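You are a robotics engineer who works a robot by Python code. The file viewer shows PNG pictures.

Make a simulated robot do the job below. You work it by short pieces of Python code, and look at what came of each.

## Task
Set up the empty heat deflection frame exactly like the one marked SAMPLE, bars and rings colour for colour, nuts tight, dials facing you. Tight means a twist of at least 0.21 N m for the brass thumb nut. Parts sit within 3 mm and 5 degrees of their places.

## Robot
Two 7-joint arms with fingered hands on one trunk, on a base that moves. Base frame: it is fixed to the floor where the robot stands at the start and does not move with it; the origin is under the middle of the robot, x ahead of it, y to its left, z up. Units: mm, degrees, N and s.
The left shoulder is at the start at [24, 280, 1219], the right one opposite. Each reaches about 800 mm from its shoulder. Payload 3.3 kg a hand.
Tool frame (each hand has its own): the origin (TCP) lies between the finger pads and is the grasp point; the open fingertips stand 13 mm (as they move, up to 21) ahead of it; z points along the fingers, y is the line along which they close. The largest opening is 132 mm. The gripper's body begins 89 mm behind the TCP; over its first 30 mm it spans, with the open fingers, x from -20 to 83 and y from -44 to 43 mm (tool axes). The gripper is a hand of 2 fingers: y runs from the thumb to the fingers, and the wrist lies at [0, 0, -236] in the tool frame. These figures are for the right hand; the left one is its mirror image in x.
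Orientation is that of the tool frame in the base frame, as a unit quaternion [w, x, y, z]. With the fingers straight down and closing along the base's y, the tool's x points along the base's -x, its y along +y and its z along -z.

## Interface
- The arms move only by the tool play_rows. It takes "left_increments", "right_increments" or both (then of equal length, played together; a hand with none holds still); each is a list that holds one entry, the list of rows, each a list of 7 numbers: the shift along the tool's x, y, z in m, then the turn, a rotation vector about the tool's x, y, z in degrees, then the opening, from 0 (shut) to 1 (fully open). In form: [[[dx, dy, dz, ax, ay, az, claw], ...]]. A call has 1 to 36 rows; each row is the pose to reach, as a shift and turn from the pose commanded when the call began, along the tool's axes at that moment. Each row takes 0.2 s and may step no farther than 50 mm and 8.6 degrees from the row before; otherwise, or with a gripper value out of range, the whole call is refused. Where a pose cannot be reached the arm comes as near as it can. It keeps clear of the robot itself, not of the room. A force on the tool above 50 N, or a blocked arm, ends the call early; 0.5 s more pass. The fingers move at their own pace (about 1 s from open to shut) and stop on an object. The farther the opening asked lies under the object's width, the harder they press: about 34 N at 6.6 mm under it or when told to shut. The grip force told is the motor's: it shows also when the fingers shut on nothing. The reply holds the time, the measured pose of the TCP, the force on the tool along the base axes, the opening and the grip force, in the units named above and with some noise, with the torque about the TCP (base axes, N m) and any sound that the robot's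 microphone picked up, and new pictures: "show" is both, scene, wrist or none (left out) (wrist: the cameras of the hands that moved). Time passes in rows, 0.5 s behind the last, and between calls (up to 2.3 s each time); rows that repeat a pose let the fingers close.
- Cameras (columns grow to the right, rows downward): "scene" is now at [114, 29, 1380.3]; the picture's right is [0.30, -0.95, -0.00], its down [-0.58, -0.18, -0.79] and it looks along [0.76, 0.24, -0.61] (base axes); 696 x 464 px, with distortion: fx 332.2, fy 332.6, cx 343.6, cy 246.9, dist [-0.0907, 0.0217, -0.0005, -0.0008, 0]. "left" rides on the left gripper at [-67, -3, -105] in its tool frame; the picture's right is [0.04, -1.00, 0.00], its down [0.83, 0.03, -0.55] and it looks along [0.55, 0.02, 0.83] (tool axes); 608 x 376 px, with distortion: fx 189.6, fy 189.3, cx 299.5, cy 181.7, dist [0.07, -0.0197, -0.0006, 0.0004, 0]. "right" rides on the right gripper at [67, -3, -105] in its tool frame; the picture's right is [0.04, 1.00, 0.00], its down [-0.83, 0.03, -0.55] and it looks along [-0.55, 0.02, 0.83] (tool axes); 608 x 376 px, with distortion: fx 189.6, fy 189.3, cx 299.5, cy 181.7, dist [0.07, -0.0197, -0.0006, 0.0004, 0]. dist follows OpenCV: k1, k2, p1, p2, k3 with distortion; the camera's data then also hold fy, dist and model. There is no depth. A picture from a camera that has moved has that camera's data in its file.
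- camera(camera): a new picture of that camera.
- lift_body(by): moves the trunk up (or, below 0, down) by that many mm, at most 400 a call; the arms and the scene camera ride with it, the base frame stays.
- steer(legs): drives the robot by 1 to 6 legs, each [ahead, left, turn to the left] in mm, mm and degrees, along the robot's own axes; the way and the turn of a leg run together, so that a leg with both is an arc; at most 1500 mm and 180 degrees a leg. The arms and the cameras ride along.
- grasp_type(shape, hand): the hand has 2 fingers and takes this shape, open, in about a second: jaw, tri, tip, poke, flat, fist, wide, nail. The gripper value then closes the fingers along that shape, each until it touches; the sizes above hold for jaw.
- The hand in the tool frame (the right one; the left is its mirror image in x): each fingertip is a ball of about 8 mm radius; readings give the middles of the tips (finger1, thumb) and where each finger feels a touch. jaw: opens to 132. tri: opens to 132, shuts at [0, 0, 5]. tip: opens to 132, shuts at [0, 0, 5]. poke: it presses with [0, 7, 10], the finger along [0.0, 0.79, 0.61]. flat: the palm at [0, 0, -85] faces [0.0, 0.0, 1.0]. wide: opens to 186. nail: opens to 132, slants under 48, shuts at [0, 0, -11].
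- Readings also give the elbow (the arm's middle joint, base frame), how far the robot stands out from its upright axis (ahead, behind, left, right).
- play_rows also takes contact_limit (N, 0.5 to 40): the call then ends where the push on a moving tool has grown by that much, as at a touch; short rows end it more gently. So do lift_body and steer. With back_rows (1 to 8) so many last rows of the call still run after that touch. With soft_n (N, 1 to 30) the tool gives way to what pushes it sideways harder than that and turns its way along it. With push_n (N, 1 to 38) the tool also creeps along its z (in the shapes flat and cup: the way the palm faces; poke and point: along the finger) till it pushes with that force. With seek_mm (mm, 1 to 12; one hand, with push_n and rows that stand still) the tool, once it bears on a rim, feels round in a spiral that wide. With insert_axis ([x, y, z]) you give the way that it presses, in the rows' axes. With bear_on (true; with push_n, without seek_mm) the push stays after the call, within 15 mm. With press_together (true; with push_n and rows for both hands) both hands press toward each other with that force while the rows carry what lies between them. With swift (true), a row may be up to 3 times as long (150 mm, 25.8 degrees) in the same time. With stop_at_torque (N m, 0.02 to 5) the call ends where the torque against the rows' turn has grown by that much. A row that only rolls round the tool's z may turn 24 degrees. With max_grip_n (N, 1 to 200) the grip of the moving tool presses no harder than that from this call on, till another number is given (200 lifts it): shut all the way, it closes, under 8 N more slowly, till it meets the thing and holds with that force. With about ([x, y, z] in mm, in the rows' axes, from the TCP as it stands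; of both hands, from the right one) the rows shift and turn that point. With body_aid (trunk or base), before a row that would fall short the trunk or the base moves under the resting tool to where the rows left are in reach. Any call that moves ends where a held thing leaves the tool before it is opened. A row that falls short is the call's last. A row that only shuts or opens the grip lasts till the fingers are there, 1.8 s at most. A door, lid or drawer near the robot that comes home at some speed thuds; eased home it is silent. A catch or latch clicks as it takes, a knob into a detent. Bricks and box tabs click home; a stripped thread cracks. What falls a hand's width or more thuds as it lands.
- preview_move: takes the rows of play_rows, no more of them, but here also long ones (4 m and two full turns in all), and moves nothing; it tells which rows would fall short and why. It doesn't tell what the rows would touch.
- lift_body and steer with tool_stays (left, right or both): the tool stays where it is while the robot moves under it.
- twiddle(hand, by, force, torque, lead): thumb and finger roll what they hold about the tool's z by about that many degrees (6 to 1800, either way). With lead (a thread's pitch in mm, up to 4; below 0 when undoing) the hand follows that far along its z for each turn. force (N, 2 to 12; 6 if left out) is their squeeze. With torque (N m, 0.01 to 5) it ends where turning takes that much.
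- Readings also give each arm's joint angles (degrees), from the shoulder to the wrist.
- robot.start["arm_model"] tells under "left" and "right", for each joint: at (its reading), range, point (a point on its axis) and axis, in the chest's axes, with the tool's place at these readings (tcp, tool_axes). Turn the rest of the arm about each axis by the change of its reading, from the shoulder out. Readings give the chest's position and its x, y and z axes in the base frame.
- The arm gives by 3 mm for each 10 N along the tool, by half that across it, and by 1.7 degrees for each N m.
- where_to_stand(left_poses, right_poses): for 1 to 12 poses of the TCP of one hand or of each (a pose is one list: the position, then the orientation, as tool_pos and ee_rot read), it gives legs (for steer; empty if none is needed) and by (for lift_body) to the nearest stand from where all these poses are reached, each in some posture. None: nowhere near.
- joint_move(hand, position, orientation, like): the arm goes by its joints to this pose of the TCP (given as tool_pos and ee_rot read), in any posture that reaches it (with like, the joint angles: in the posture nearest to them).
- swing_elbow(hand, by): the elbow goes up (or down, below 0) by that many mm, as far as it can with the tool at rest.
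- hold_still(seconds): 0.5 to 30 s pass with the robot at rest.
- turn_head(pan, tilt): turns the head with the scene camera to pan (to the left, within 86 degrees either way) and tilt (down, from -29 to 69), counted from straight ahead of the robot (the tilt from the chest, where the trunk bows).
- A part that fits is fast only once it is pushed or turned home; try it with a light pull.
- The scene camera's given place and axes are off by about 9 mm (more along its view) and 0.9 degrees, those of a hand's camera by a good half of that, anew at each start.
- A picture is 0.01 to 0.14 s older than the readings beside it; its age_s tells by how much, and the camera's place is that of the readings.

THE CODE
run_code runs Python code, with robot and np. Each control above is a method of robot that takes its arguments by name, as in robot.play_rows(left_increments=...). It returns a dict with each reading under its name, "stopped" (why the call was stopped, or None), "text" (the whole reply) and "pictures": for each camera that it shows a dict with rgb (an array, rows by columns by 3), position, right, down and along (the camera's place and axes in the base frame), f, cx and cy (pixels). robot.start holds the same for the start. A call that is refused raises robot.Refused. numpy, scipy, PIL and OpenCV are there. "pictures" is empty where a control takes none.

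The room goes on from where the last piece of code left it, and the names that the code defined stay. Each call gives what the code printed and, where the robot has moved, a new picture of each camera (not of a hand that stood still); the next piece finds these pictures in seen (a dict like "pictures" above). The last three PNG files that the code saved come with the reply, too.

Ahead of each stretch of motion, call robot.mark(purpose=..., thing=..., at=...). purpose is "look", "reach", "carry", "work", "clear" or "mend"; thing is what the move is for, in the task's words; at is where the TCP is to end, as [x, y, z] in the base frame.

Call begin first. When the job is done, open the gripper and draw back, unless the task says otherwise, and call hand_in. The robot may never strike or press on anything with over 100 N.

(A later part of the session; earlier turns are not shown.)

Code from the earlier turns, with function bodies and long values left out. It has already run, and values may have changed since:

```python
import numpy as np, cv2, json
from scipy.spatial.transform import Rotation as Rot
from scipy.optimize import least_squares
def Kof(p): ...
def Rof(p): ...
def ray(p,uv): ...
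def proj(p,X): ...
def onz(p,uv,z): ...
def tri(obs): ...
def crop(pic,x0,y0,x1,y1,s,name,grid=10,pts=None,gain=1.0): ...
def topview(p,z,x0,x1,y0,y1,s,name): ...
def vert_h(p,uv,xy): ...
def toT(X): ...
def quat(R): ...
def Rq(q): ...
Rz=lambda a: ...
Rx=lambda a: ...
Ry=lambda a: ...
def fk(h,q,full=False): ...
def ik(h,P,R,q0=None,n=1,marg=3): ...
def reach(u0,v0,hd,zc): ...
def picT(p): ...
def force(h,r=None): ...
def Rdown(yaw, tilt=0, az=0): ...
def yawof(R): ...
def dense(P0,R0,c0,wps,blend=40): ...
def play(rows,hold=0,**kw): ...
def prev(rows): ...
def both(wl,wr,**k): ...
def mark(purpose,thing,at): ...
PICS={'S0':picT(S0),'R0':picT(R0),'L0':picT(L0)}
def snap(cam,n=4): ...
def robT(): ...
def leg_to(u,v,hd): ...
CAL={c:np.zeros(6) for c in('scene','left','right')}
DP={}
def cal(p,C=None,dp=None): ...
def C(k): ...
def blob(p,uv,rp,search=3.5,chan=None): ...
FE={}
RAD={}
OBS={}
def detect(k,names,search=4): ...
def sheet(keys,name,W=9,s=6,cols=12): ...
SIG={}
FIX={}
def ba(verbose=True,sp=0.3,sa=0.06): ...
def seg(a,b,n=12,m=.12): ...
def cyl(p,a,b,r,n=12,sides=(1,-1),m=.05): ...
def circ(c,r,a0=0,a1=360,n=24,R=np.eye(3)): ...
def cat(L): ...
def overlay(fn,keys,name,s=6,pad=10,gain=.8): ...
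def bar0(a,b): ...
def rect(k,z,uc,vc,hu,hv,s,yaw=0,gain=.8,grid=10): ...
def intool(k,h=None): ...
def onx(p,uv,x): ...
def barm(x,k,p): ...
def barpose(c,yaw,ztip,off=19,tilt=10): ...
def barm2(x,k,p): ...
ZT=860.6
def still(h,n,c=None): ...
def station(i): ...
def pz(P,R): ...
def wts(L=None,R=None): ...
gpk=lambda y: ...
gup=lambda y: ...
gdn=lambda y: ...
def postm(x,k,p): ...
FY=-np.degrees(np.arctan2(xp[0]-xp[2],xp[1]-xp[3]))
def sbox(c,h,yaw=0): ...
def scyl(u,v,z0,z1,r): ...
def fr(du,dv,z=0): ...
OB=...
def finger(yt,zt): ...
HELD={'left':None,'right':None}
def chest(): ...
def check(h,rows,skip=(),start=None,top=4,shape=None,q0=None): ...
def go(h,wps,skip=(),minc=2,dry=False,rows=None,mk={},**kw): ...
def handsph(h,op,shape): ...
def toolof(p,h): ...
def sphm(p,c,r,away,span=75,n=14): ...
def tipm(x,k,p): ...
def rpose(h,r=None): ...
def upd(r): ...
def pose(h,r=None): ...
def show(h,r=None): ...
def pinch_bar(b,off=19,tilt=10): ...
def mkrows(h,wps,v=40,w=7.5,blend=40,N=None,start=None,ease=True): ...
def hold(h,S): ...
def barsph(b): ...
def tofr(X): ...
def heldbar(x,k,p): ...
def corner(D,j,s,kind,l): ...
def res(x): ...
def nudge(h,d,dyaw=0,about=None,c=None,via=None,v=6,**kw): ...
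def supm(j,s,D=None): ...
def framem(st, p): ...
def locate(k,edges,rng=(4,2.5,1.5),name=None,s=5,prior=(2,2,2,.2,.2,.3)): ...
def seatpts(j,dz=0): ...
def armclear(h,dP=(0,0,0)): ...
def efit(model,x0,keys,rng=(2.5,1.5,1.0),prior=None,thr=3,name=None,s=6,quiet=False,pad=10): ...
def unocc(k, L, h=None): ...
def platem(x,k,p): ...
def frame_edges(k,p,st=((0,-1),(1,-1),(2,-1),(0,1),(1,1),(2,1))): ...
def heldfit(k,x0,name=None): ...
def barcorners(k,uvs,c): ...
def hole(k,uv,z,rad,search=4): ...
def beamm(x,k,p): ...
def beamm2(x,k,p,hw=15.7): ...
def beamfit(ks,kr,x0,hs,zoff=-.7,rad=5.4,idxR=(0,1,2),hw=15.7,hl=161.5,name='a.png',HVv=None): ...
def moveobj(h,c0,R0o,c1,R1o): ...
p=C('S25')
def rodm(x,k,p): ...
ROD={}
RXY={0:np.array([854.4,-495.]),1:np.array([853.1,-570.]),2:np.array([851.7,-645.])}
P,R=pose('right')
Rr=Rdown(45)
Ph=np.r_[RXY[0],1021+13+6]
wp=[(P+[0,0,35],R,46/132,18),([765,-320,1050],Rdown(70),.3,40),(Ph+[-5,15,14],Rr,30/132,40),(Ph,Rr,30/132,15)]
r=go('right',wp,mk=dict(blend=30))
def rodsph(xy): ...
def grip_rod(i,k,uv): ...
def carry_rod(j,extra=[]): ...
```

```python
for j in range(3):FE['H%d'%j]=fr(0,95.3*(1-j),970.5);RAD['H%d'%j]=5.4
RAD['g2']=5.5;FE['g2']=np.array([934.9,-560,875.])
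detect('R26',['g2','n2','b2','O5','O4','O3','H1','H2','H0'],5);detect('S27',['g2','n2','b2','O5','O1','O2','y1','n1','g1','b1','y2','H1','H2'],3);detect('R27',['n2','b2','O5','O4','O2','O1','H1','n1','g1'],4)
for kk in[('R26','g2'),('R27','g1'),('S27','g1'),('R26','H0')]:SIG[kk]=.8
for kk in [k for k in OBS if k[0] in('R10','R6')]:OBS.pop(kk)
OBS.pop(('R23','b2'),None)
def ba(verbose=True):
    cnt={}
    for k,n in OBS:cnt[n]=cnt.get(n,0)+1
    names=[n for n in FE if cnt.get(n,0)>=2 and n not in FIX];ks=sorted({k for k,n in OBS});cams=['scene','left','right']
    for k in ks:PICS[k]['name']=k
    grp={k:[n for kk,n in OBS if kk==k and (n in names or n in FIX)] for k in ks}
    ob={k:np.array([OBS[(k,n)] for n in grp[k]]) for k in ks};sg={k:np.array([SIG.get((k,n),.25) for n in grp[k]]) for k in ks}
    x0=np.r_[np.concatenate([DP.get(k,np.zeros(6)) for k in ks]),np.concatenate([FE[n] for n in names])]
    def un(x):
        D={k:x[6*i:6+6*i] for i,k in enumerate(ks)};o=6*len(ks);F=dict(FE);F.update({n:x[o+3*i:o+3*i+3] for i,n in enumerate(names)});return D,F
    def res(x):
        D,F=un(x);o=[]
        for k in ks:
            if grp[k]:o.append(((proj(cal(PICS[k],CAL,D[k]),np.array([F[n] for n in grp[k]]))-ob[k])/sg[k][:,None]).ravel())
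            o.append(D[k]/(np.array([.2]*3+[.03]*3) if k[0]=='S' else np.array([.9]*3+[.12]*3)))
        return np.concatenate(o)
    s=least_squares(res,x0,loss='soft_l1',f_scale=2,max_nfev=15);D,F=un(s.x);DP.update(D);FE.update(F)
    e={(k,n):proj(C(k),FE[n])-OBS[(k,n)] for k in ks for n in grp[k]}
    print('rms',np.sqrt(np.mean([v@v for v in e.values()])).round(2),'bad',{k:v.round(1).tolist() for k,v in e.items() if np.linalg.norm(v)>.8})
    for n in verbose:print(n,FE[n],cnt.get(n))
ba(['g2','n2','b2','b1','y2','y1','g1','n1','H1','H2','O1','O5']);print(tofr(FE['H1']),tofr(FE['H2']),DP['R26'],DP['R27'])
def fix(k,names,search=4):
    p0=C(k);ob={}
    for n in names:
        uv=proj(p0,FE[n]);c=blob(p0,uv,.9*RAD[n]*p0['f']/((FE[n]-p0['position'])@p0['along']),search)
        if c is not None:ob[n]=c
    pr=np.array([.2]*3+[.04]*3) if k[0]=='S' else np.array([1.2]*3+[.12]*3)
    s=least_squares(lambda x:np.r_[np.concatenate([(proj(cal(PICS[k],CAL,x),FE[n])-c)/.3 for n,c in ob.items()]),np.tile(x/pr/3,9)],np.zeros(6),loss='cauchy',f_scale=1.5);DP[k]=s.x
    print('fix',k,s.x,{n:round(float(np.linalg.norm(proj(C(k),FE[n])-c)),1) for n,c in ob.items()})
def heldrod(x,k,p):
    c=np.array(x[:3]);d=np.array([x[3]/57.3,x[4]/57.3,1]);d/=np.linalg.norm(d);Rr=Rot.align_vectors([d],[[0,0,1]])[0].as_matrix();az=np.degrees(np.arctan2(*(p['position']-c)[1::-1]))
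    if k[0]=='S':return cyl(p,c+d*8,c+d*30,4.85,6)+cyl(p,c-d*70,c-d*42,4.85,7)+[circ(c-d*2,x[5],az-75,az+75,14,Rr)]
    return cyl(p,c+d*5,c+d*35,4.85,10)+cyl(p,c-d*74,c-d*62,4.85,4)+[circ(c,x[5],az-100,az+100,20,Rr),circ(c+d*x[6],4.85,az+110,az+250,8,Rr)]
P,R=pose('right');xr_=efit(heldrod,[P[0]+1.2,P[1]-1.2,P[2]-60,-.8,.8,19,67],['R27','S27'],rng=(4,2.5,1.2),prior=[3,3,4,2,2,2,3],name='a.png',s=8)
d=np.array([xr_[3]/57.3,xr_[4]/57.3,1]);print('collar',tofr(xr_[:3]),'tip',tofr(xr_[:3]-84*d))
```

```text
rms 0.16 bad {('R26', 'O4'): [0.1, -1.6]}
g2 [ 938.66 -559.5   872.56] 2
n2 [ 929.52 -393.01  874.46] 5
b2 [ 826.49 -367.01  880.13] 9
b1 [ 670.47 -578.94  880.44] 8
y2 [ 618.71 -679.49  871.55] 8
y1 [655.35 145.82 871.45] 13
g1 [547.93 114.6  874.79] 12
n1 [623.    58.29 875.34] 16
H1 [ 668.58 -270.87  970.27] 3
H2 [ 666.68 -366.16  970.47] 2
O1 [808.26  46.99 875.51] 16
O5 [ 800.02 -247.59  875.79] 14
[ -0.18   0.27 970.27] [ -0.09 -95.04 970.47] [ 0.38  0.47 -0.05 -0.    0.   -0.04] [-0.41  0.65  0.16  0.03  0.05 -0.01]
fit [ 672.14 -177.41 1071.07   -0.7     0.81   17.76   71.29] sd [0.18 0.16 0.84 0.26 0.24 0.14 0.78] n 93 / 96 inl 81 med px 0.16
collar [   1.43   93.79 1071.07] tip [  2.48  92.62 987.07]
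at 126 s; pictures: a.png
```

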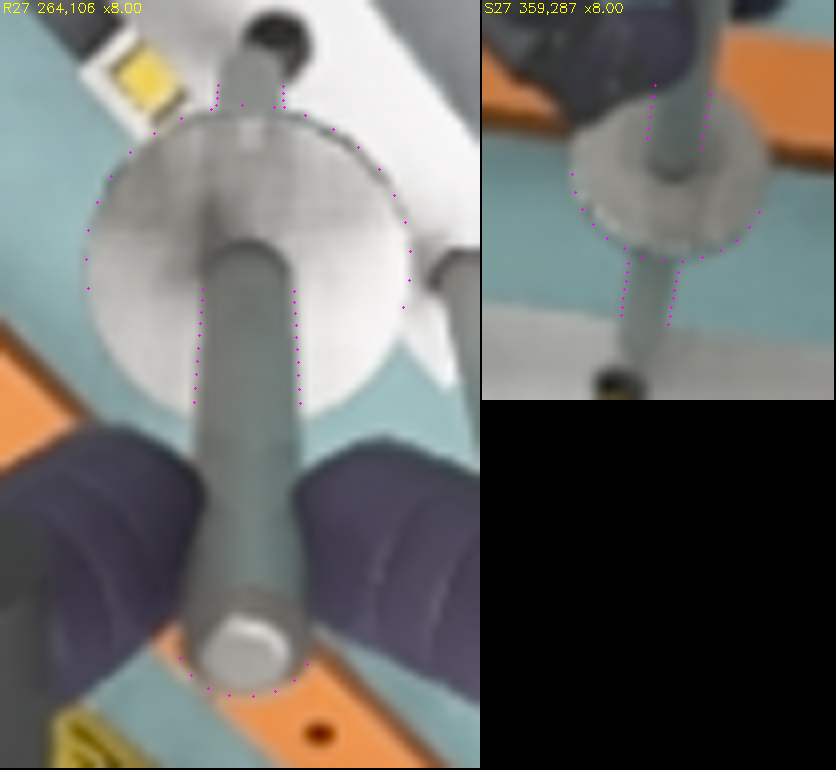

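```python
def insert_rod(j,x,zend):
    d=np.array([x[3]/57.3,x[4]/57.3,1]);d/=np.linalg.norm(d);Rr=Rot.align_vectors([d],[[0,0,1]])[0].as_matrix()
    P1,R1=moveobj('right',x[:3],Rr,fr(0,95.3*(1-j),x[2]-5),np.eye(3));P2=P1+[0,0,zend-(x[2]-5)]
    r=go('right',[(P1,R1,0,4),(P2+[0,0,9],R1,0,5),(P2,R1,0,2.2)],mk=dict(w=.7,blend=2),skip=[('held',n) for n in('gray','barY','barR','barB')],contact_limit=3)
    print('collar z now',x[2]+pose('right')[0][2]-(P1[2]+5),r['right_torque']);return r
r=insert_rod(0,xr_,984)
PICS['S28']=snap('scene');PICS['R28']=snap('right');crop(PICS['S28'],330,290,430,390,8,'a.png',gain=1.2)
```

```text
clear: hand/post0 20@22, held/sup0f 23@19, held/plate 25@22, held/sup0b 27@22 | rows 22 ik 0.1 q [105, 6, -114, 109, -63, 8, 71]
right P [ 671.53 -175.45 1047.95] (read [-0.3  0.3 -0.1] ) yaw 45.18 zax [-0.91  1.02] F [ 1.36 -0.05 -1.6 ] open 7.7 grip 15.0 q [106, 6, -113, 110, -64, 8, 72] stop stopped in row 21 (right hand): the force on the tool changed by as much as was asked; the commanded pose now lies on the row's line, as far along as the tool got
   off [ 1.2  -0.1   3.74] touch [[0.0, 3.6, 4.0], [0.1, -6.4, 3.8]] elbow [ 711. -369. 1434.]
collar z now 987.7398568297262 [0.0, 0.01, -0.03]
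at 131 s; pictures: scene, right, a.png
```

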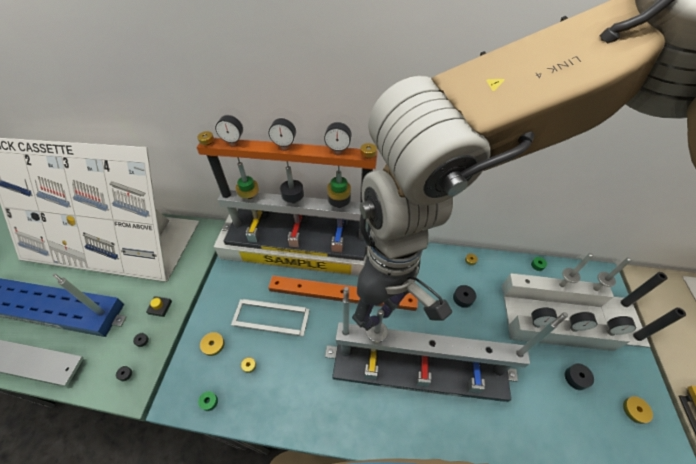

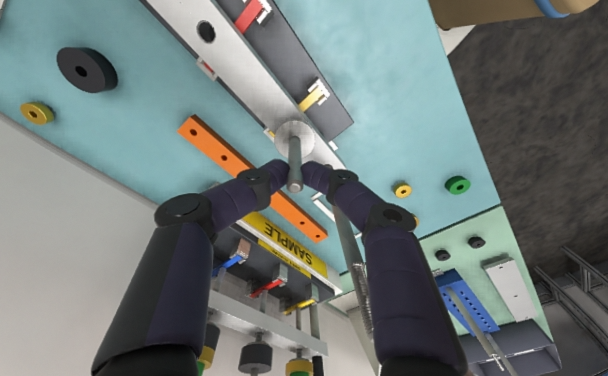

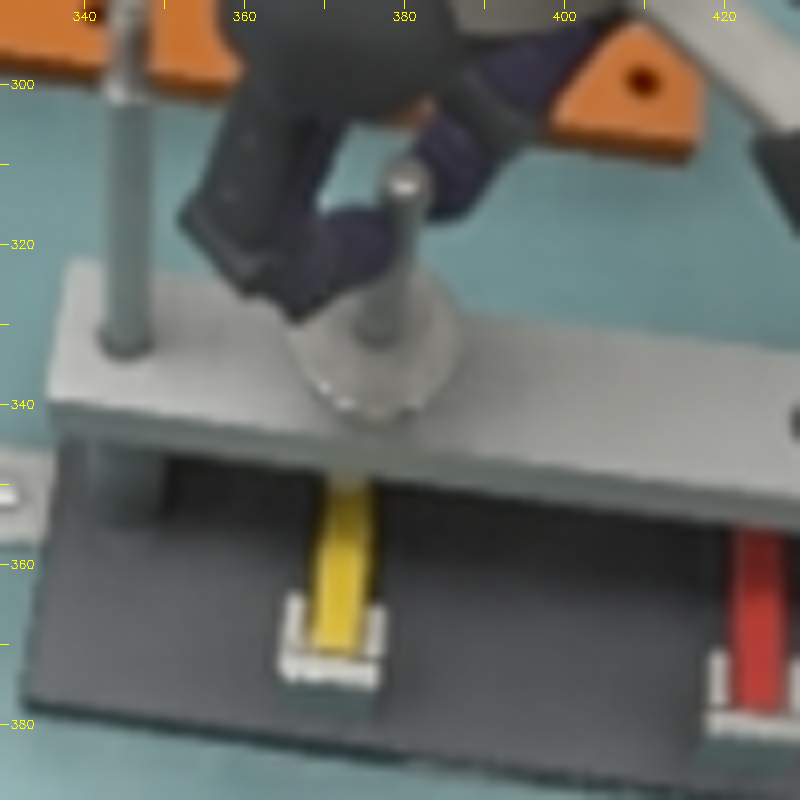

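```python
def placed_rod(j):
    s=station(j);OB['R%d'%j]=scyl(s[0],s[1],905,1059,5);OB['C%d'%j]=scyl(s[0],s[1],983,987,18);HELD['right']=None
def to_rod(i,j):
    mark('clear','load rod',pose('right')[0]+[0,0,35])
    play(still('right',2,26/132));placed_rod(j)
    P,R=pose('right');Ph=np.r_[RXY[i],1040];mark('reach','load rod',Ph)
    wp=[(P+[0,0,34],R,27/132,15),([775,min(P[1]-70,-330),1085],Rr,28/132,42),(Ph+[-8,14,16],Rr,30/132,42),(Ph,Rr,30/132,15)]
    r=go('right',wp,mk=dict(blend=25));k='Rrod%d'%i;PICS[k]=snap('right')
    uv=proj(C(k),[*RXY[i],1020]);crop(PICS[k],uv[0]-25,uv[1]-25,uv[0]+25,uv[1]+20,12,'a.png',grid=5,gain=1.2,pts=[uv]);print(uv)
to_rod(1,0)
```

```text
right P [ 671.52 -175.16 1047.76] (read [-0.2  0.3 -0.2] ) yaw 45.19 zax [-0.89  1.02] F [-0.17 -0.38 -0.2 ] open 27.7 grip 0.0 q [106, 6, -113, 110, -64, 8, 72] stop None
clear: hand/R0 8@3, hand/rod1 15@17, hand/post0 19@1, hand/C0 49@1 | rows 17 ik 0.1 q [114, 55, -141, 77, -62, 20, -9]
right P [ 852.5  -569.41 1040.84] (read [ 0.1 -1.6 -1.8] ) yaw 45.25 zax [0.11 0.16] F [0.75 0.3  0.4 ] open 30.5 grip 0.0 q [109, 59, -128, 77, -71, 14, -13] stop None
   off [-0.6   0.59  0.84] touch None elbow [ 657. -620. 1403.]
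[295.91 160.47]
at 137 s; pictures: scene, right, a.png
```

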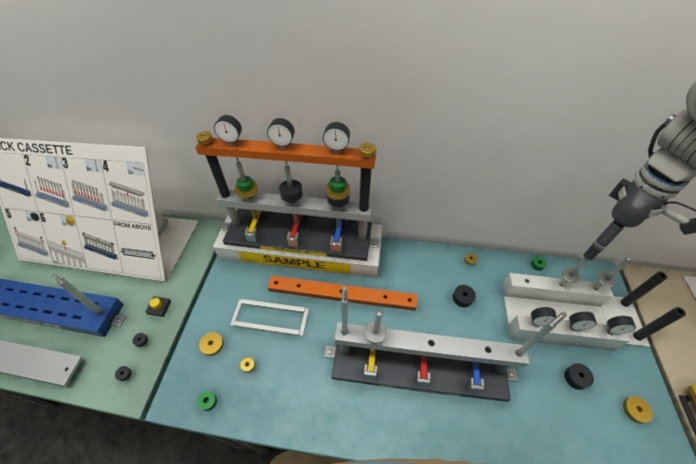

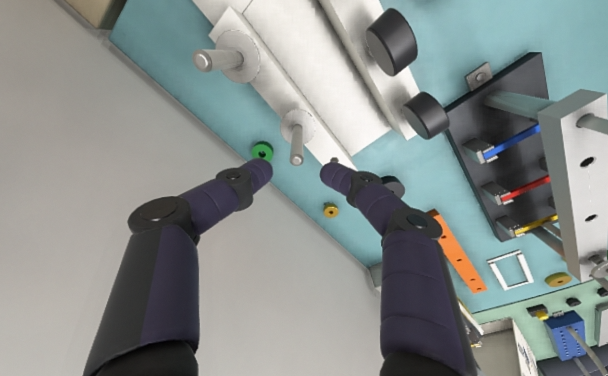

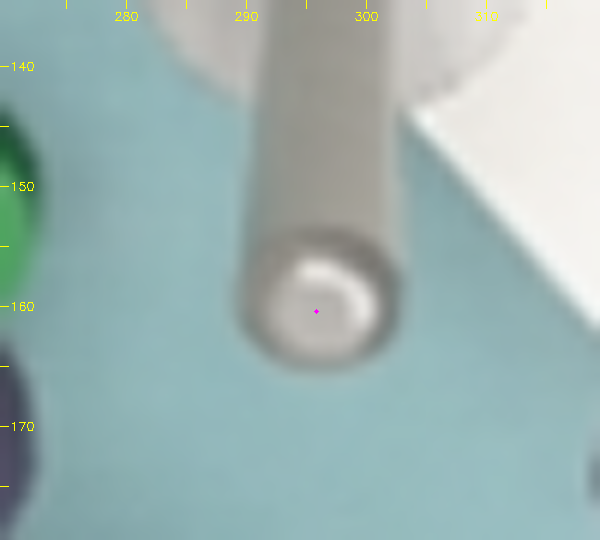

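```python
grip_rod(1,'Rrod1',(296.1,160.3))
carry_rod(1,[(790,-420)])
def meas_rod(n,stat):
    kr,ks='R%d'%n,'S%d'%n;PICS[kr]=snap('right');PICS[ks]=snap('scene');fix(kr,stat);fix(ks,['O1','O2','y1','n1','b1','y2','n2','b2'],3)
    P,R=pose('right');P=P+DP[kr][:3];x=efit(heldrod,[P[0]+.7,P[1]-.7,P[2]-60,-.3,.3,17.76,71.3],[kr,ks],rng=(4,2.5,1.2),prior=[3,3,2,2,2,.1,.5],name='a.png',s=8)
    d=np.array([x[3]/57.3,x[4]/57.3,1]);print('collar',tofr(x[:3]),'tip',tofr(x[:3]-82*d));return x
xr_=meas_rod(29,['H2','O5','O4','O3','b2','n2','n1','y1'])
```

```text
top [ 852.91 -570.01 1020.  ] map [ 853.1 -570. ]
clear: hand/rod2 43@5, hand/collar1 46@5, hand/collar2 62@5, hand/wall 72@3 | rows 5 ik 0.1 q [104, 57, -129, 74, -66, 14, -12]
right P [ 851.8  -569.38 1010.97] (read [ 0.4 -0.2 -0.2] ) yaw 44.91 zax [-0.11 -0.08] F [-0.13  0.48  0.4 ] open 24.4 grip 0.0 q [104, 58, -128, 75, -66, 14, -12] stop None
   off [-1.11  0.63  0.47] touch None elbow [ 664. -617. 1387.]
right P [ 853.47 -569.94 1010.69] (read [-0.   0.  -0.5] ) yaw 44.9 zax [-0.03 -0.01] F [-0.31  0.25 -0.3 ] open 7.4 grip 15.1 q [104, 58, -128, 75, -66, 14, -12] stop None
[[1.1, 7.6, 4.0], [1.7, -3.0, 4.1]] [[-0.1, 11.6, 4.1], [0.2, -9.0, 3.8]]
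clear: held/gray 12@20, held/collar2 39@1, held/dial0 44@11, hand/rod2 46@1 | rows 20 ik 0.1 q [117, 26, -104, 129, -73, 17, 73]
right P [ 666.11 -270.98 1129.41] (read [ 1.2 -0.   0.2] ) yaw 44.93 zax [-0.02 -0.1 ] F [ 0.33 -0.39 -1.1 ] open 6.4 grip 15.1 q [120, 26, -108, 131, -69, 17, 75] stop None
   off [-2.65  0.17 -0.58] touch [[0.4, 5.4, 5.8], [0.9, -3.0, 4.3]] elbow [ 696. -467. 1494.]
[-0.19, -0.3, -1.04]
fix R29 [ 0.55 -0.11 -0.03  0.03 -0.01  0.01] {'H2': 0.2, 'O5': 0.1, 'O3': 0.2, 'b2': 0.2, 'n2': 0.1, 'n1': 0.1}
fix S29 [ 0.01  0.01  0.    0.   -0.01 -0.  ] {'O1': 0.1, 'O2': 0.0, 'y1': 0.0, 'n1': 0.0, 'b1': 0.0, 'y2': 0.0}
fit [ 666.11 -271.61 1066.91   -0.66    0.34   17.85   71.38] sd [0.14 0.13 0.53 0.17 0.17 0.09 0.41] n 90 / 96 inl 79 med px 0.19
collar [  -2.63   -0.51 1066.91] tip [ -1.67  -0.98 984.91]
at 145 s; pictures: scene, right, a.png
```

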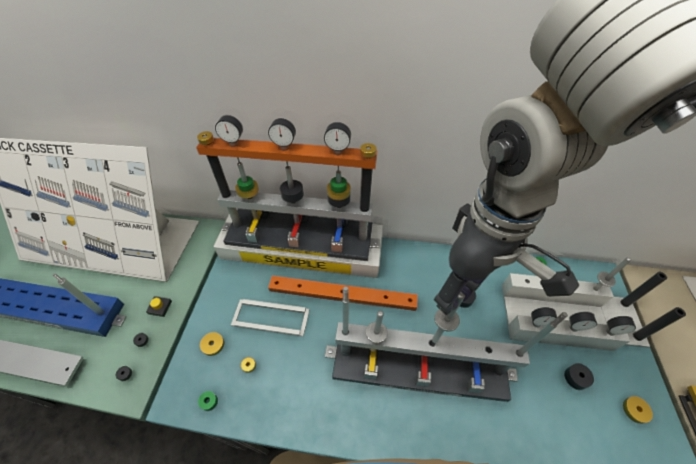

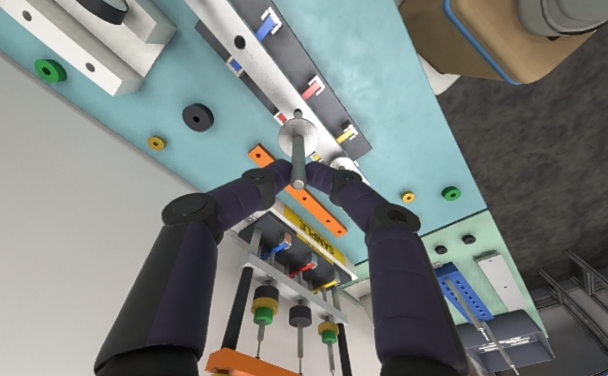

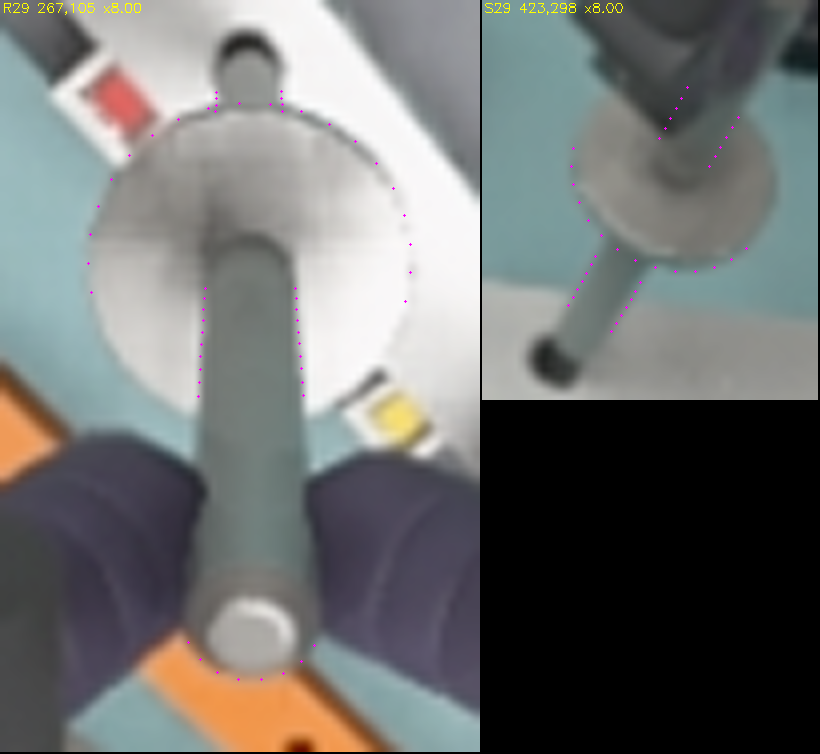

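```python
xr_[:3]+=[-.3,-.3,1.5]
r=insert_rod(1,xr_,984)
zc=pose('right')[0][2]-60.3;print(zc)
if r['stopped'] and 984<zc<990: to_rod(2,1)
```

```text
clear: held/sup1f 24@18, held/plate 25@21, held/sup1b 26@21, held/table 39@21 | rows 21 ik 0.1 q [107, 23, -116, 126, -65, 2, 70]
right P [ 671.28 -271.92 1049.57] (read [-1.2 -0.5 -1.2] ) yaw 44.88 zax [-0.7  0.2] F [-0.67 -0.36 -0.7 ] open 6.4 grip 15.1 q [108, 24, -116, 127, -65, 3, 71] stop stopped in row 20 (right hand): the force on the tool changed by as much as was asked; the commanded pose now lies on the row's line, as far along as the tool got
   off [ 1.53 -1.33  4.56] touch [[1.3, 5.7, 4.5], [1.9, -3.5, 4.4]] elbow [ 717. -452. 1439.]
collar z now 988.5617902136585 [0.0, -0.03, 0.02]
989.2668366605874
right P [ 671.14 -272.02 1049.49] (read [-1.2 -0.5 -1.2] ) yaw 44.89 zax [-0.66  0.19] F [-0.47 -0.27  0.1 ] open 26.8 grip 0.0 q [108, 24, -116, 127, -65, 3, 70] stop None
clear: hand/R1 6@2, hand/rod2 15@17, hand/C1 51@1, hand/R0 61@1 | rows 17 ik 0.1 q [113, 59, -143, 64, -64, 24, -24]
right P [ 851.66 -644.36 1039.3 ] (read [ 1.7 -1.2  0.5] ) yaw 44.99 zax [ 0.05 -0.08] F [-0.16  0.12  0.1 ] open 30.2 grip 0.0 q [110, 61, -134, 64, -70, 20, -27] stop None
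   off [-0.04  0.64 -0.7 ] touch None elbow [ 653. -628. 1399.]
[296.46 161.05]
at 155 s; pictures: scene, right, a.png
```

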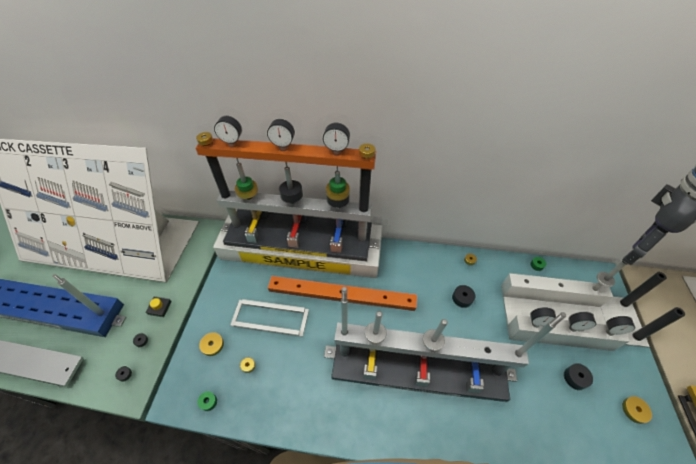

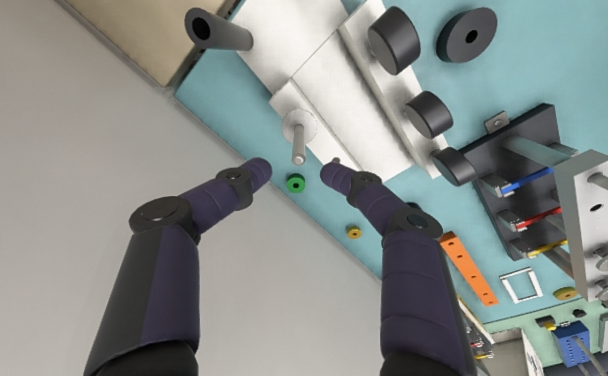

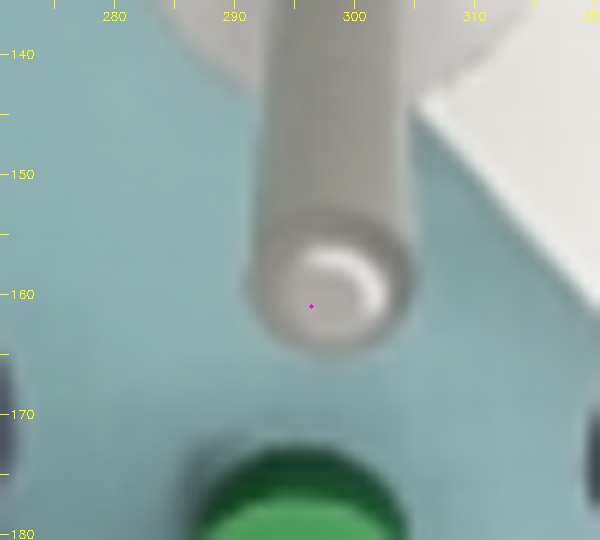

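```python
grip_rod(2,'Rrod2',(297.9,160.0))
P,R=pose('right');zt=P[2]+(971.3+13-865);Ph=station(2)+[0,0,zt];mark('carry','load rod',Ph)
wp=[(P+[0,0,60],R,0,15),(np.r_[P[:2]+[-8,10],zt+8],R,0,30),([795,-450,zt+8],R,0,40),(Ph+[55,-4,8],R,0,35),(Ph,R,0,15)]
r=go('right',wp,skip=[('held','rackB'),('held','table')],mk=dict(blend=25),hold=2)
xr_=meas_rod(30,['O5','O4','O3','b2','n2','n1','y1','g2'])
```

```text
top [ 850.4  -644.94 1020.  ] map [ 851.7 -645. ]
clear: hand/collar2 46@5, hand/sl2 68@5, hand/wall 72@1, hand/dial2 73@5 | rows 5 ik 0.1 q [103, 60, -133, 62, -64, 20, -26]
right P [ 851.86 -644.7  1010.41] (read [-0.4 -0.4 -1. ] ) yaw 44.96 zax [ 0.03 -0.15] F [ 0.2   0.74 -0.1 ] open 22.4 grip 0.0 q [103, 62, -129, 62, -67, 18, -28] stop None
   off [ 1.46  0.24 -0.09] touch None elbow [ 649. -628. 1382.]
right P [ 851.76 -644.76 1009.9 ] (read [ 0.6 -1.5 -0.3] ) yaw 44.97 zax [ 0.01 -0.14] F [-0.85 -0.6   0.9 ] open 5.5 grip 15.1 q [102, 62, -129, 62, -67, 18, -28] stop None
[[1.7, 6.2, 4.9], [2.2, -4.0, 4.0]] [[-0.5, 11.1, 5.0], [-0.5, -9.8, 3.7]]
clear: held/gray 12@20, held/post1 29@20, hand/post1 32@20, held/dial0 36@12 | rows 20 ik 0.1 q [124, 45, -112, 141, -73, 17, 65]
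right P [ 666.31 -367.05 1130.7 ] (read [-0.8 -1.  -0.3] ) yaw 45.02 zax [-0.09 -0.17] F [ 0.06  0.08 -1.4 ] open 6.0 grip 14.5 q [127, 45, -115, 143, -71, 17, 65] stop None
   off [-0.46 -0.52  1.5 ] touch [[1.3, 6.6, 5.6], [1.0, -4.2, 4.3]] elbow [ 664. -564. 1489.]
fix R30 [-0.48  0.17  0.83  0.04 -0.01  0.  ] {'O5': 0.6, 'O4': 0.2, 'O3': 0.2, 'b2': 0.3, 'n2': 0.1, 'n1': 0.1, 'y1': 0.1, 'g2': 0.1}
fix S30 [ 0.01 -0.    0.01  0.   -0.01 -0.01] {'O1': 0.1, 'O2': 0.0, 'y1': 0.1, 'n1': 0.0, 'b1': 0.0, 'y2': 0.0, 'n2': 0.2, 'b2': 0.1}
fit [ 665.44 -369.07 1071.99   -1.55    0.4    17.74   71.21] sd [0.13 0.12 0.47 0.22 0.24 0.09 0.43] n 90 / 96 inl 77 med px 0.25
collar [  -1.27  -97.96 1071.99] tip [  0.97 -98.5  989.99]
at 163 s; pictures: scene, right, a.png
```

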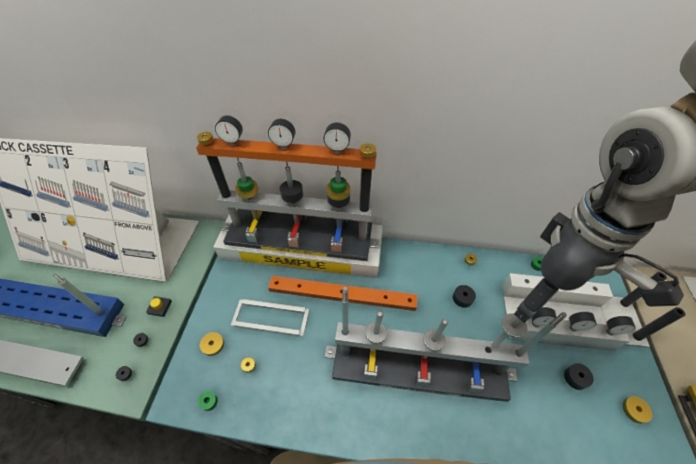

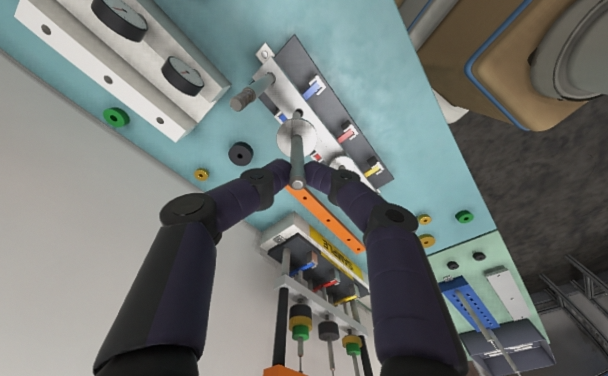

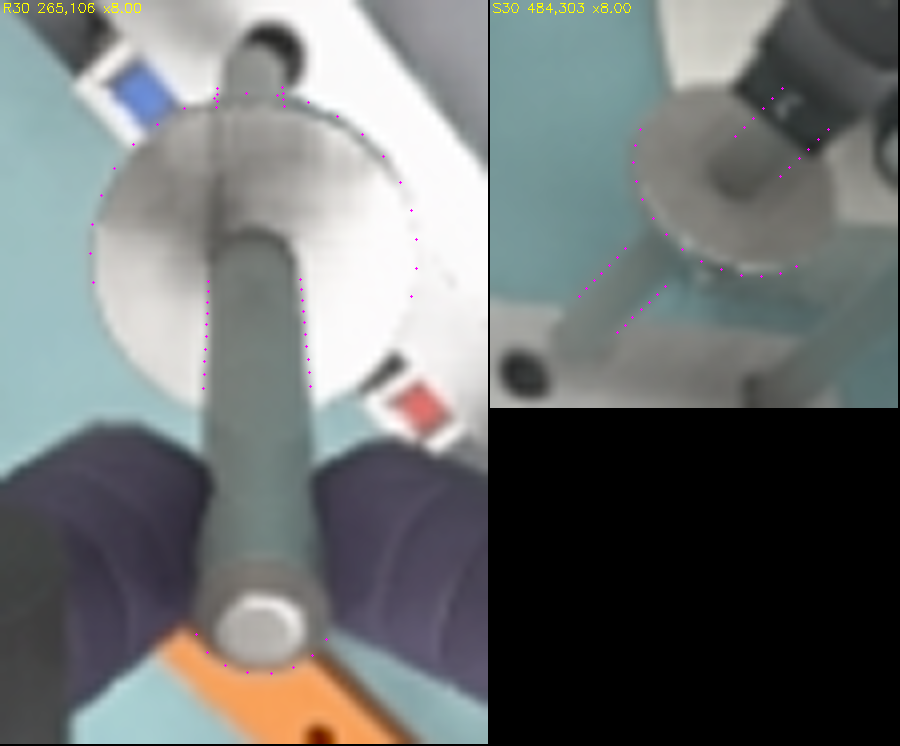

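```python
r=insert_rod(2,xr_,984)
zc=pose('right')[0][2]-60.3;print(zc)
assert r['stopped'] and 984<zc<991
mark('clear','load rod',pose('right')[0]+[0,0,35]);play(still('right',2,26/132));placed_rod(2)
P,R=pose('right');Ph=np.r_[FE['b1'][:2],ZT+14.5+30];mark('reach','black ring',Ph)
wp=[(P+[0,0,34],R,27/132,15),([735,-385,1085],Rr,28/132,35),([735,-480,1070],Rr,.3,40),(Ph+[0,12,70],Rr,60/132,42),(Ph,Rr,62/132,22)]
ok=go('right',wp,mk=dict(blend=25),dry=True)
wp2=[(P+[0,0,34],R,27/132,15),([600,-385,1080],Rr,28/132,35),([600,-480,1050],Rr,.3,40),(Ph+[-10,12,70],Rr,60/132,42),(Ph,Rr,62/132,22)]
ok2=go('right',wp2,mk=dict(blend=25),dry=True)
if ok:r=go('right',wp,mk=dict(blend=25));print(r['right_fingertips'])
```

```text
clear: held/plate 23@23, held/sup2f 23@19, hand/post1 24@22, held/sup2b 26@23 | rows 23 ik 0.1 q [110, 42, -122, 135, -66, -1, 58]
right P [ 668.23 -365.51 1050.05] (read [-0.1 -0.5 -2.2] ) yaw 45.03 zax [-1.42  0.31] F [-0.07  0.56 -1.4 ] open 6.3 grip 15.0 q [112, 43, -122, 137, -66, 0, 60] stop stopped in row 22 (right hand): the force on the tool changed by as much as was asked; the commanded pose now lies on the row's line, as far along as the tool got
   off [-1.   -0.68  7.37] touch [[1.0, 6.6, 4.2], [0.6, -4.0, 4.0]] elbow [ 694. -549. 1434.]
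collar z now 991.3661005275555 [0.01, -0.02, -0.02]
989.747900105406
right P [ 668.16 -365.44 1050.35] (read [-0.2 -0.5 -2.3] ) yaw 45.03 zax [-1.41  0.31] F [ 0.93 -0.6  -0.4 ] open 26.9 grip 0.0 q [112, 43, -122, 137, -66, 0, 60] stop None
clear: hand/R2 8@2, hand/b1 18@15, hand/post1 20@7, hand/rackF 20@15 | rows 15 ik 0.2 q [100, 79, -147, 111, -45, -14, -4]
clear: hand/post1 -1@5, hand/R2 8@1, hand/b1 18@15, hand/rackF 20@15 | rows 15 ik 34.9 q [100, 79, -147, 111, -45, -13, -4]
right hand would fall short: row 4, 5, 6, 7, 8, 9 (row 4: joint 3, 4 at its end (1 is at the shoulder); short by 13.0 mm and 0.0 degrees; another posture of the arm reaches the last pose; with body_aid the robot looks for a place from which the rows are in reach)
clear: hand/R2 8@2, hand/b1 18@15, hand/post1 20@7, hand/rackF 20@15 | rows 15 ik 0.2 q [100, 79, -147, 111, -45, -14, -4]
right P [ 670.12 -578.15  904.48] (read [ 0.6 -2.4 -1.9] ) yaw 45.11 zax [-0.37  0.15] F [ 0.31  0.39 -0.9 ] open 61.0 grip 0.0 q [83, 82, -125, 111, -50, -15, -6] stop None
   off [-0.35  0.79 -0.62] touch None elbow [ 571. -695. 1339.]
[[0.1, 38.3, 5.4], [0.2, -38.6, 3.9]]
at 173 s; pictures: scene, right
```

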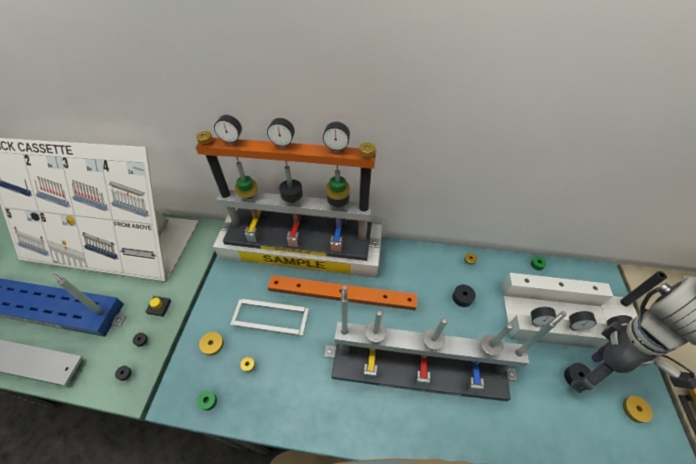

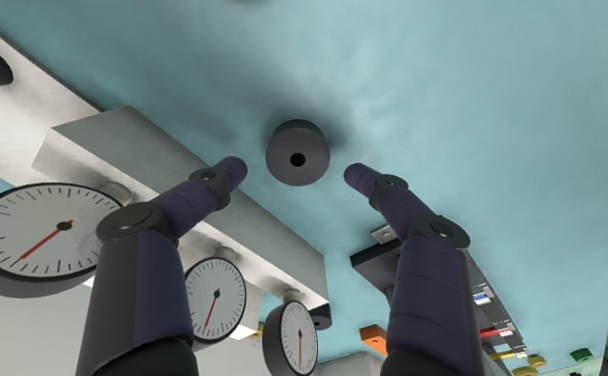

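```python
PICS['R31']=snap('right');PICS['S31']=snap('scene');PICS['L31']=snap('left')
fix('S31',['O1','O2','y1','n1','y2','n2','b2','O5'],3);fix('L31',['O1','O2','O3','O4','O5','y1','n1','b2'],3)
def ringm(zt,h,bottom=True):
    def m(x,k,p):
        c=np.array([x[0],x[1],zt]);az=np.degrees(np.arctan2(*(p['position']-c)[1::-1]))
        return [circ(c,x[2],az+80,az+280,20),circ(c,x[3],n=14)]+([circ(c-[0,0,h],x[2],az-55,az+55,10)] if bottom else [])
    return m
xk=efit(ringm(880.6,20),[*FE['b1'][:2],23,5.5],['R31'],rng=(4,2,1.2),name='a.png',s=5)
def standrod(j):
    def m(x,k,p):
        c=fr(x[0],95.3*(1-j)+x[1],x[2]);d=np.array([x[3]/57.3,x[4]/57.3,1]);az=np.degrees(np.arctan2(*(p['position']-c)[1::-1]))
        return cyl(p,c+d*28,c+d*68,4.85,10)+[circ(c,17.76,az+50,az+130,6),circ(c,17.76,az-130,az-50,6),circ(c-[0,0,3],17.76,az-45,az+45,6),circ(c+d*71,4.85,az+120,az+240,5)]
    return m
for j in range(3):
    x=efit(standrod(j),[0,0,987,0,0],['S31','L31'] if j==0 else ['S31'],rng=(3,2,1.2),prior=[.7,.7,3,1.2,1.2],name='b.png' if j==2 else None,s=10)
crop(PICS['S31'],330,280,580,400,6,'c.png',gain=1.1)
```

```text
fix S31 [ 0.01 -0.02 -0.01 -0.   -0.   -0.01] {'O1': 0.1, 'O2': 0.1, 'y1': 0.1, 'n1': 0.0, 'y2': 0.1, 'n2': 0.2, 'b2': 0.1, 'O5': 0.1}
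fix L31 [ 0.33  0.16  0.21  0.01 -0.04 -0.01] {'O1': 0.1, 'O2': 0.1, 'O3': 0.1, 'O4': 0.1, 'O5': 0.1, 'y1': 0.1, 'n1': 0.1, 'b2': 0.2}
fit [ 670.24 -577.6    23.27    5.55] sd [0.07 0.07 0.06 0.09] n 44 / 44 inl 44 med px 0.07
fit [ -0.19  -0.25 989.28  -1.44  -0.07] sd [0.31 0.29 0.61 0.49 0.4 ] n 78 / 86 inl 69 med px 0.21
fit [  0.1   -1.16 988.54  -1.85   0.57] sd [0.57 0.38 1.45 0.77 0.56] n 43 / 43 inl 38 med px 0.2
fit [  0.71  -0.22 990.36  -2.     1.22] sd [0.5  0.47 1.24 0.71 0.66] n 42 / 43 inl 35 med px 0.19
at 173 s; pictures: a.png, b.png, c.png
```

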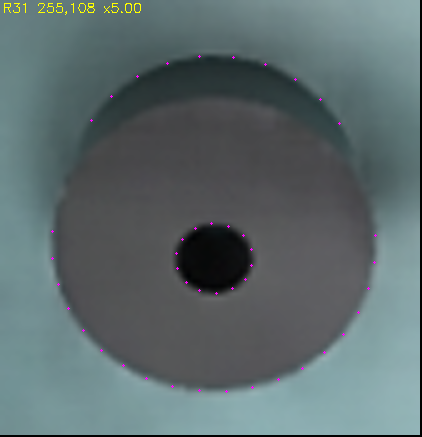

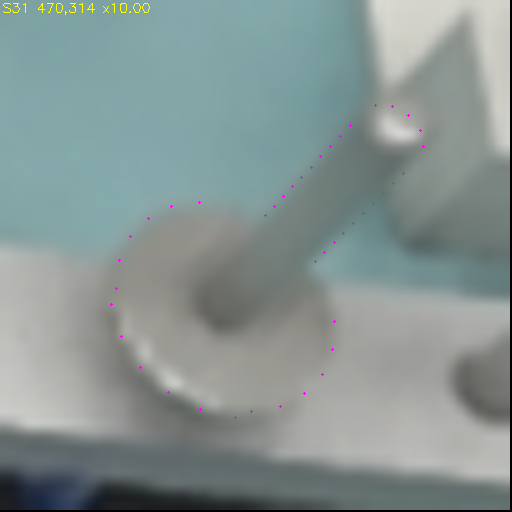

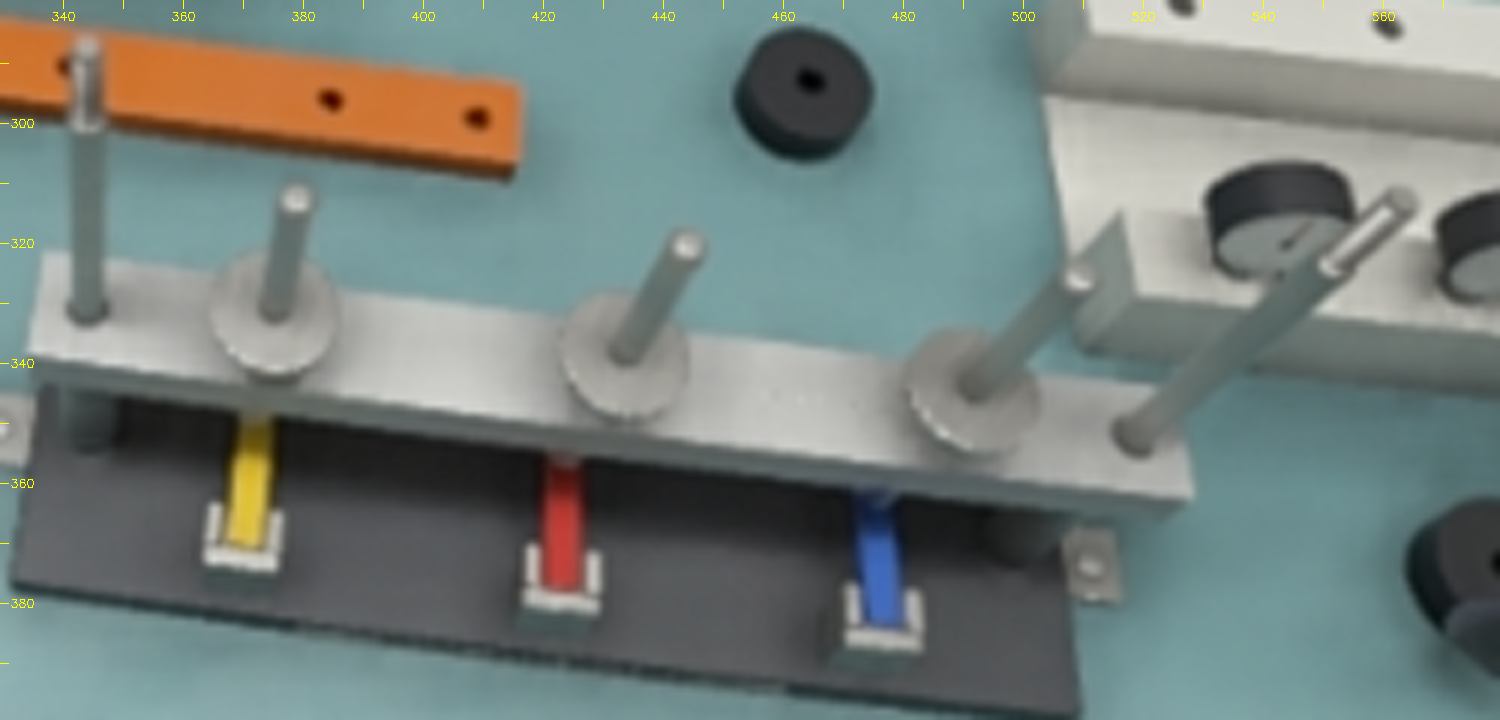

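```python
for j,uv in enumerate([(378.3,312.0),(443.5,319.8),(508.8,325.2)]):print(tofr(onz(C('S31'),uv,1058)),tofr(vert_h(C('S31'),uv,station(j)[:2])))
RING={'b':(23.27,20.0),'y':(22,11),'g':(15,13)}
def grip_ring(h,xy,kind,name,zc,f=20):
    rr,hh=RING[kind];P,R=pose(h);Pg=np.r_[xy,ZT+zc+4.6];Rg=Rdown(yawof(R)[0])
    go(h,[(Pg+[0,0,16],Rg),(Pg,Rg)],mk=dict(v=12,w=3,blend=4),skip=[name,'table'])
    r=play(still(h,2,0),max_grip_n=f);print(r.get(h+'_touch'),r[h+'_fingertips'])
    assert 2*rr-6<r[h+'_opening']<2*rr+2
    OB.pop(name);P,R=pose(h);hold(h,[[P[0]+(rr-hh/2)*np.cos(a),P[1]+(rr-hh/2)*np.sin(a),ZT+hh/2,hh/2] for a in np.linspace(0,6.28,13)]);GR['dz']=P[2]-ZT;GR['kind']=kind
GR={}
grip_ring('right',xk[:2],'b','b1',11)
P,R=pose('right');Ph=station(2)+[0,0,1059+10+GR['dz']];mark('carry','black ring',Ph)
wp=[(P+[0,0,40],R,0,15),([700,-545,1010],R,0,40),([740,-470,1080],R,0,40),([730,-385,1094],R,0,35),(Ph,R,0,18)]
r=go('right',wp,skip=[('held','table'),('hand','table')],mk=dict(blend=25),hold=2);print(r.get('right_mean force'))
PICS['R32']=snap('right');PICS['S32']=snap('scene');fix('R32',['O5','O4','O3','b2','n2','n1','y1','g2']);fix('S32',['O1','O2','y1','n1','y2','n2','b2','O5'],3)
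crop(PICS['R32'],220,80,380,230,7,'a.png',gain=1.3);crop(PICS['S32'],460,260,600,380,7,'b.png',gain=1.3)
```

```text
[  -0.61   95.81 1058.  ] [   0.03   95.76 1056.74]
[  -0.41   -0.16 1058.  ] [  -0.15   -0.3  1057.47]
[   3.01  -96.49 1058.  ] [   0.81  -94.5  1062.26]
clear: hand/rackF 17@4, hand/dial2 23@1, hand/dial1 30@3, hand/dial0 72@4 | rows 4 ik 0.2 q [78, 77, -127, 107, -43, -15, -6]
right P [ 670.6  -577.55  876.25] (read [-0.4  1.  -2.7] ) yaw 45.12 zax [0.05 0.23] F [0.01 0.5  0.  ] open 61.4 grip 0.0 q [77, 78, -127, 107, -42, -15, -7] stop None
   off [0.36 0.05 0.05] touch None elbow [ 583. -685. 1327.]
right P [ 671.28 -577.94  874.84] (read [-0.2  0.6 -1.8] ) yaw 44.97 zax [-0.01  0.15] F [-0.21  0.54  0.5 ] open 39.1 grip 19.9 q [77, 78, -127, 107, -42, -15, -7] stop None
[[0.9, 22.8, 4.6], [-1.3, -20.0, 4.7]] [[0.1, 27.7, 4.9], [0.3, -25.0, 4.4]]
Traceback (most recent call last):
  File "code79", line 11, in <module>
    grip_ring('right',xk[:2],'b','b1',11)
    ~~~~~~~~~^^^^^^^^^^^^^^^^^^^^^^^^^^^^
  File "code79", line 8, in grip_ring
    assert 2*rr-6<r[h+'_opening']<2*rr+2
           ^^^^^^^^^^^^^^^^^^^^^^^^^^^^^
AssertionError
at 176 s; pictures: scene, right
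```

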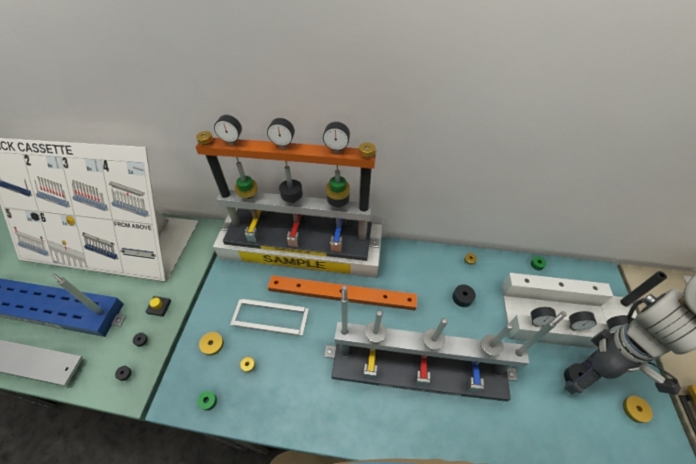

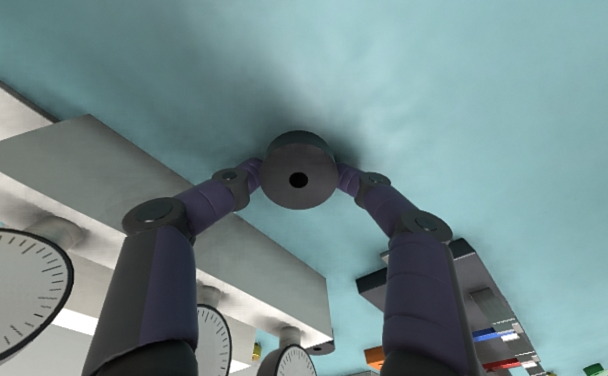

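```python
def took_ring(h,kind,name):
    rr,hh=RING[kind];OB.pop(name);P,R=pose(h);hold(h,[[P[0]+(rr-hh/2)*np.cos(a),P[1]+(rr-hh/2)*np.sin(a),ZT+hh/2,hh/2] for a in np.linspace(0,6.28,13)]);GR['dz']=P[2]-ZT;GR['kind']=kind
    k='G'+name;PICS[k]=snap(h,2);x=efit(ringm(ZT+hh,hh),[*P[:2],rr,5.5],[k],rng=(6,3,1.2));GR['in']=R.T@(np.r_[x[:2],ZT+hh]-P);print('ring top in tool',GR['in'])
def grip_ring(h,xy,kind,name,zc,f=20):
    rr,hh=RING[kind];P,R=pose(h);Pg=np.r_[xy,ZT+zc+4.6];Rg=Rdown(yawof(R)[0])
    go(h,[(Pg+[0,0,16],Rg),(Pg,Rg)],mk=dict(v=12,w=3,blend=4),skip=[name,'table'])
    r=play(still(h,2,0),max_grip_n=f);print(r.get(h+'_touch'),r[h+'_fingertips'])
    assert 2*rr-9<r[h+'_opening']<2*rr+2
    took_ring(h,kind,name)
took_ring('right','b','b1')
P,R=pose('right');Ph=station(2)+[0,0,1059+10+20]-R@GR['in'];mark('carry','black ring',Ph)
wp=[(P+[0,0,40],R,0,15),([690,-545,1010],R,0,40),([740,-470,1080],R,0,40),([730,-385,1094],R,0,35),(Ph,R,0,18)]
r=go('right',wp,skip=[('held','table'),('hand','table')],mk=dict(blend=25),hold=2);print(r.get('right_mean force'))
PICS['R32']=snap('right');PICS['S32']=snap('scene');fix('R32',['O5','O4','O3','b2','n2','n1','y1','g2']);fix('S32',['O1','O2','y1','n1','y2','n2','b2','O5'],3)
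crop(PICS['R32'],220,80,380,230,7,'a.png',gain=1.3);crop(PICS['S32'],460,260,600,380,7,'b.png',gain=1.3)
```

```text
fit [ 669.91 -578.07   23.14    5.58] sd [0.06 0.06 0.06 0.07] n 44 / 44 inl 44 med px 0.06
ring top in tool [ 1.06  0.89 -5.76]
clear: held/R2 11@16, hand/R2 17@15, hand/rackF 19@1, held/post1 22@15 | rows 16 ik 0.2 q [107, 46, -104, 140, -80, 6, 63]
right P [ 667.11 -365.89 1081.98] (read [-0.2  0.8 -1.1] ) yaw 45.09 zax [0.06 0.13] F [ 0.17 -0.26 -2.4 ] open 39.0 grip 19.9 q [117, 44, -118, 141, -70, 5, 64] stop None
   off [-1.03  0.51 -1.26] touch [[-1.3, 23.4, 5.0], [-0.4, -19.6, 3.1]] elbow [ 683. -555. 1455.]
[-0.05, 0.18, -2.42]
fix R32 [-0.31  0.8   0.29  0.06  0.01 -0.04] {'O4': 1.9, 'O3': 0.1, 'b2': 0.5, 'n2': 1.4, 'g2': 0.1}
fix S32 [ 0.01  0.   -0.    0.01 -0.01 -0.01] {'O1': 0.1, 'O2': 0.1, 'y1': 0.0, 'n1': 0.0, 'y2': 0.1, 'n2': 0.2, 'b2': 0.1, 'O5': 0.1}
at 181 s; pictures: scene, right, a.png, b.png
```

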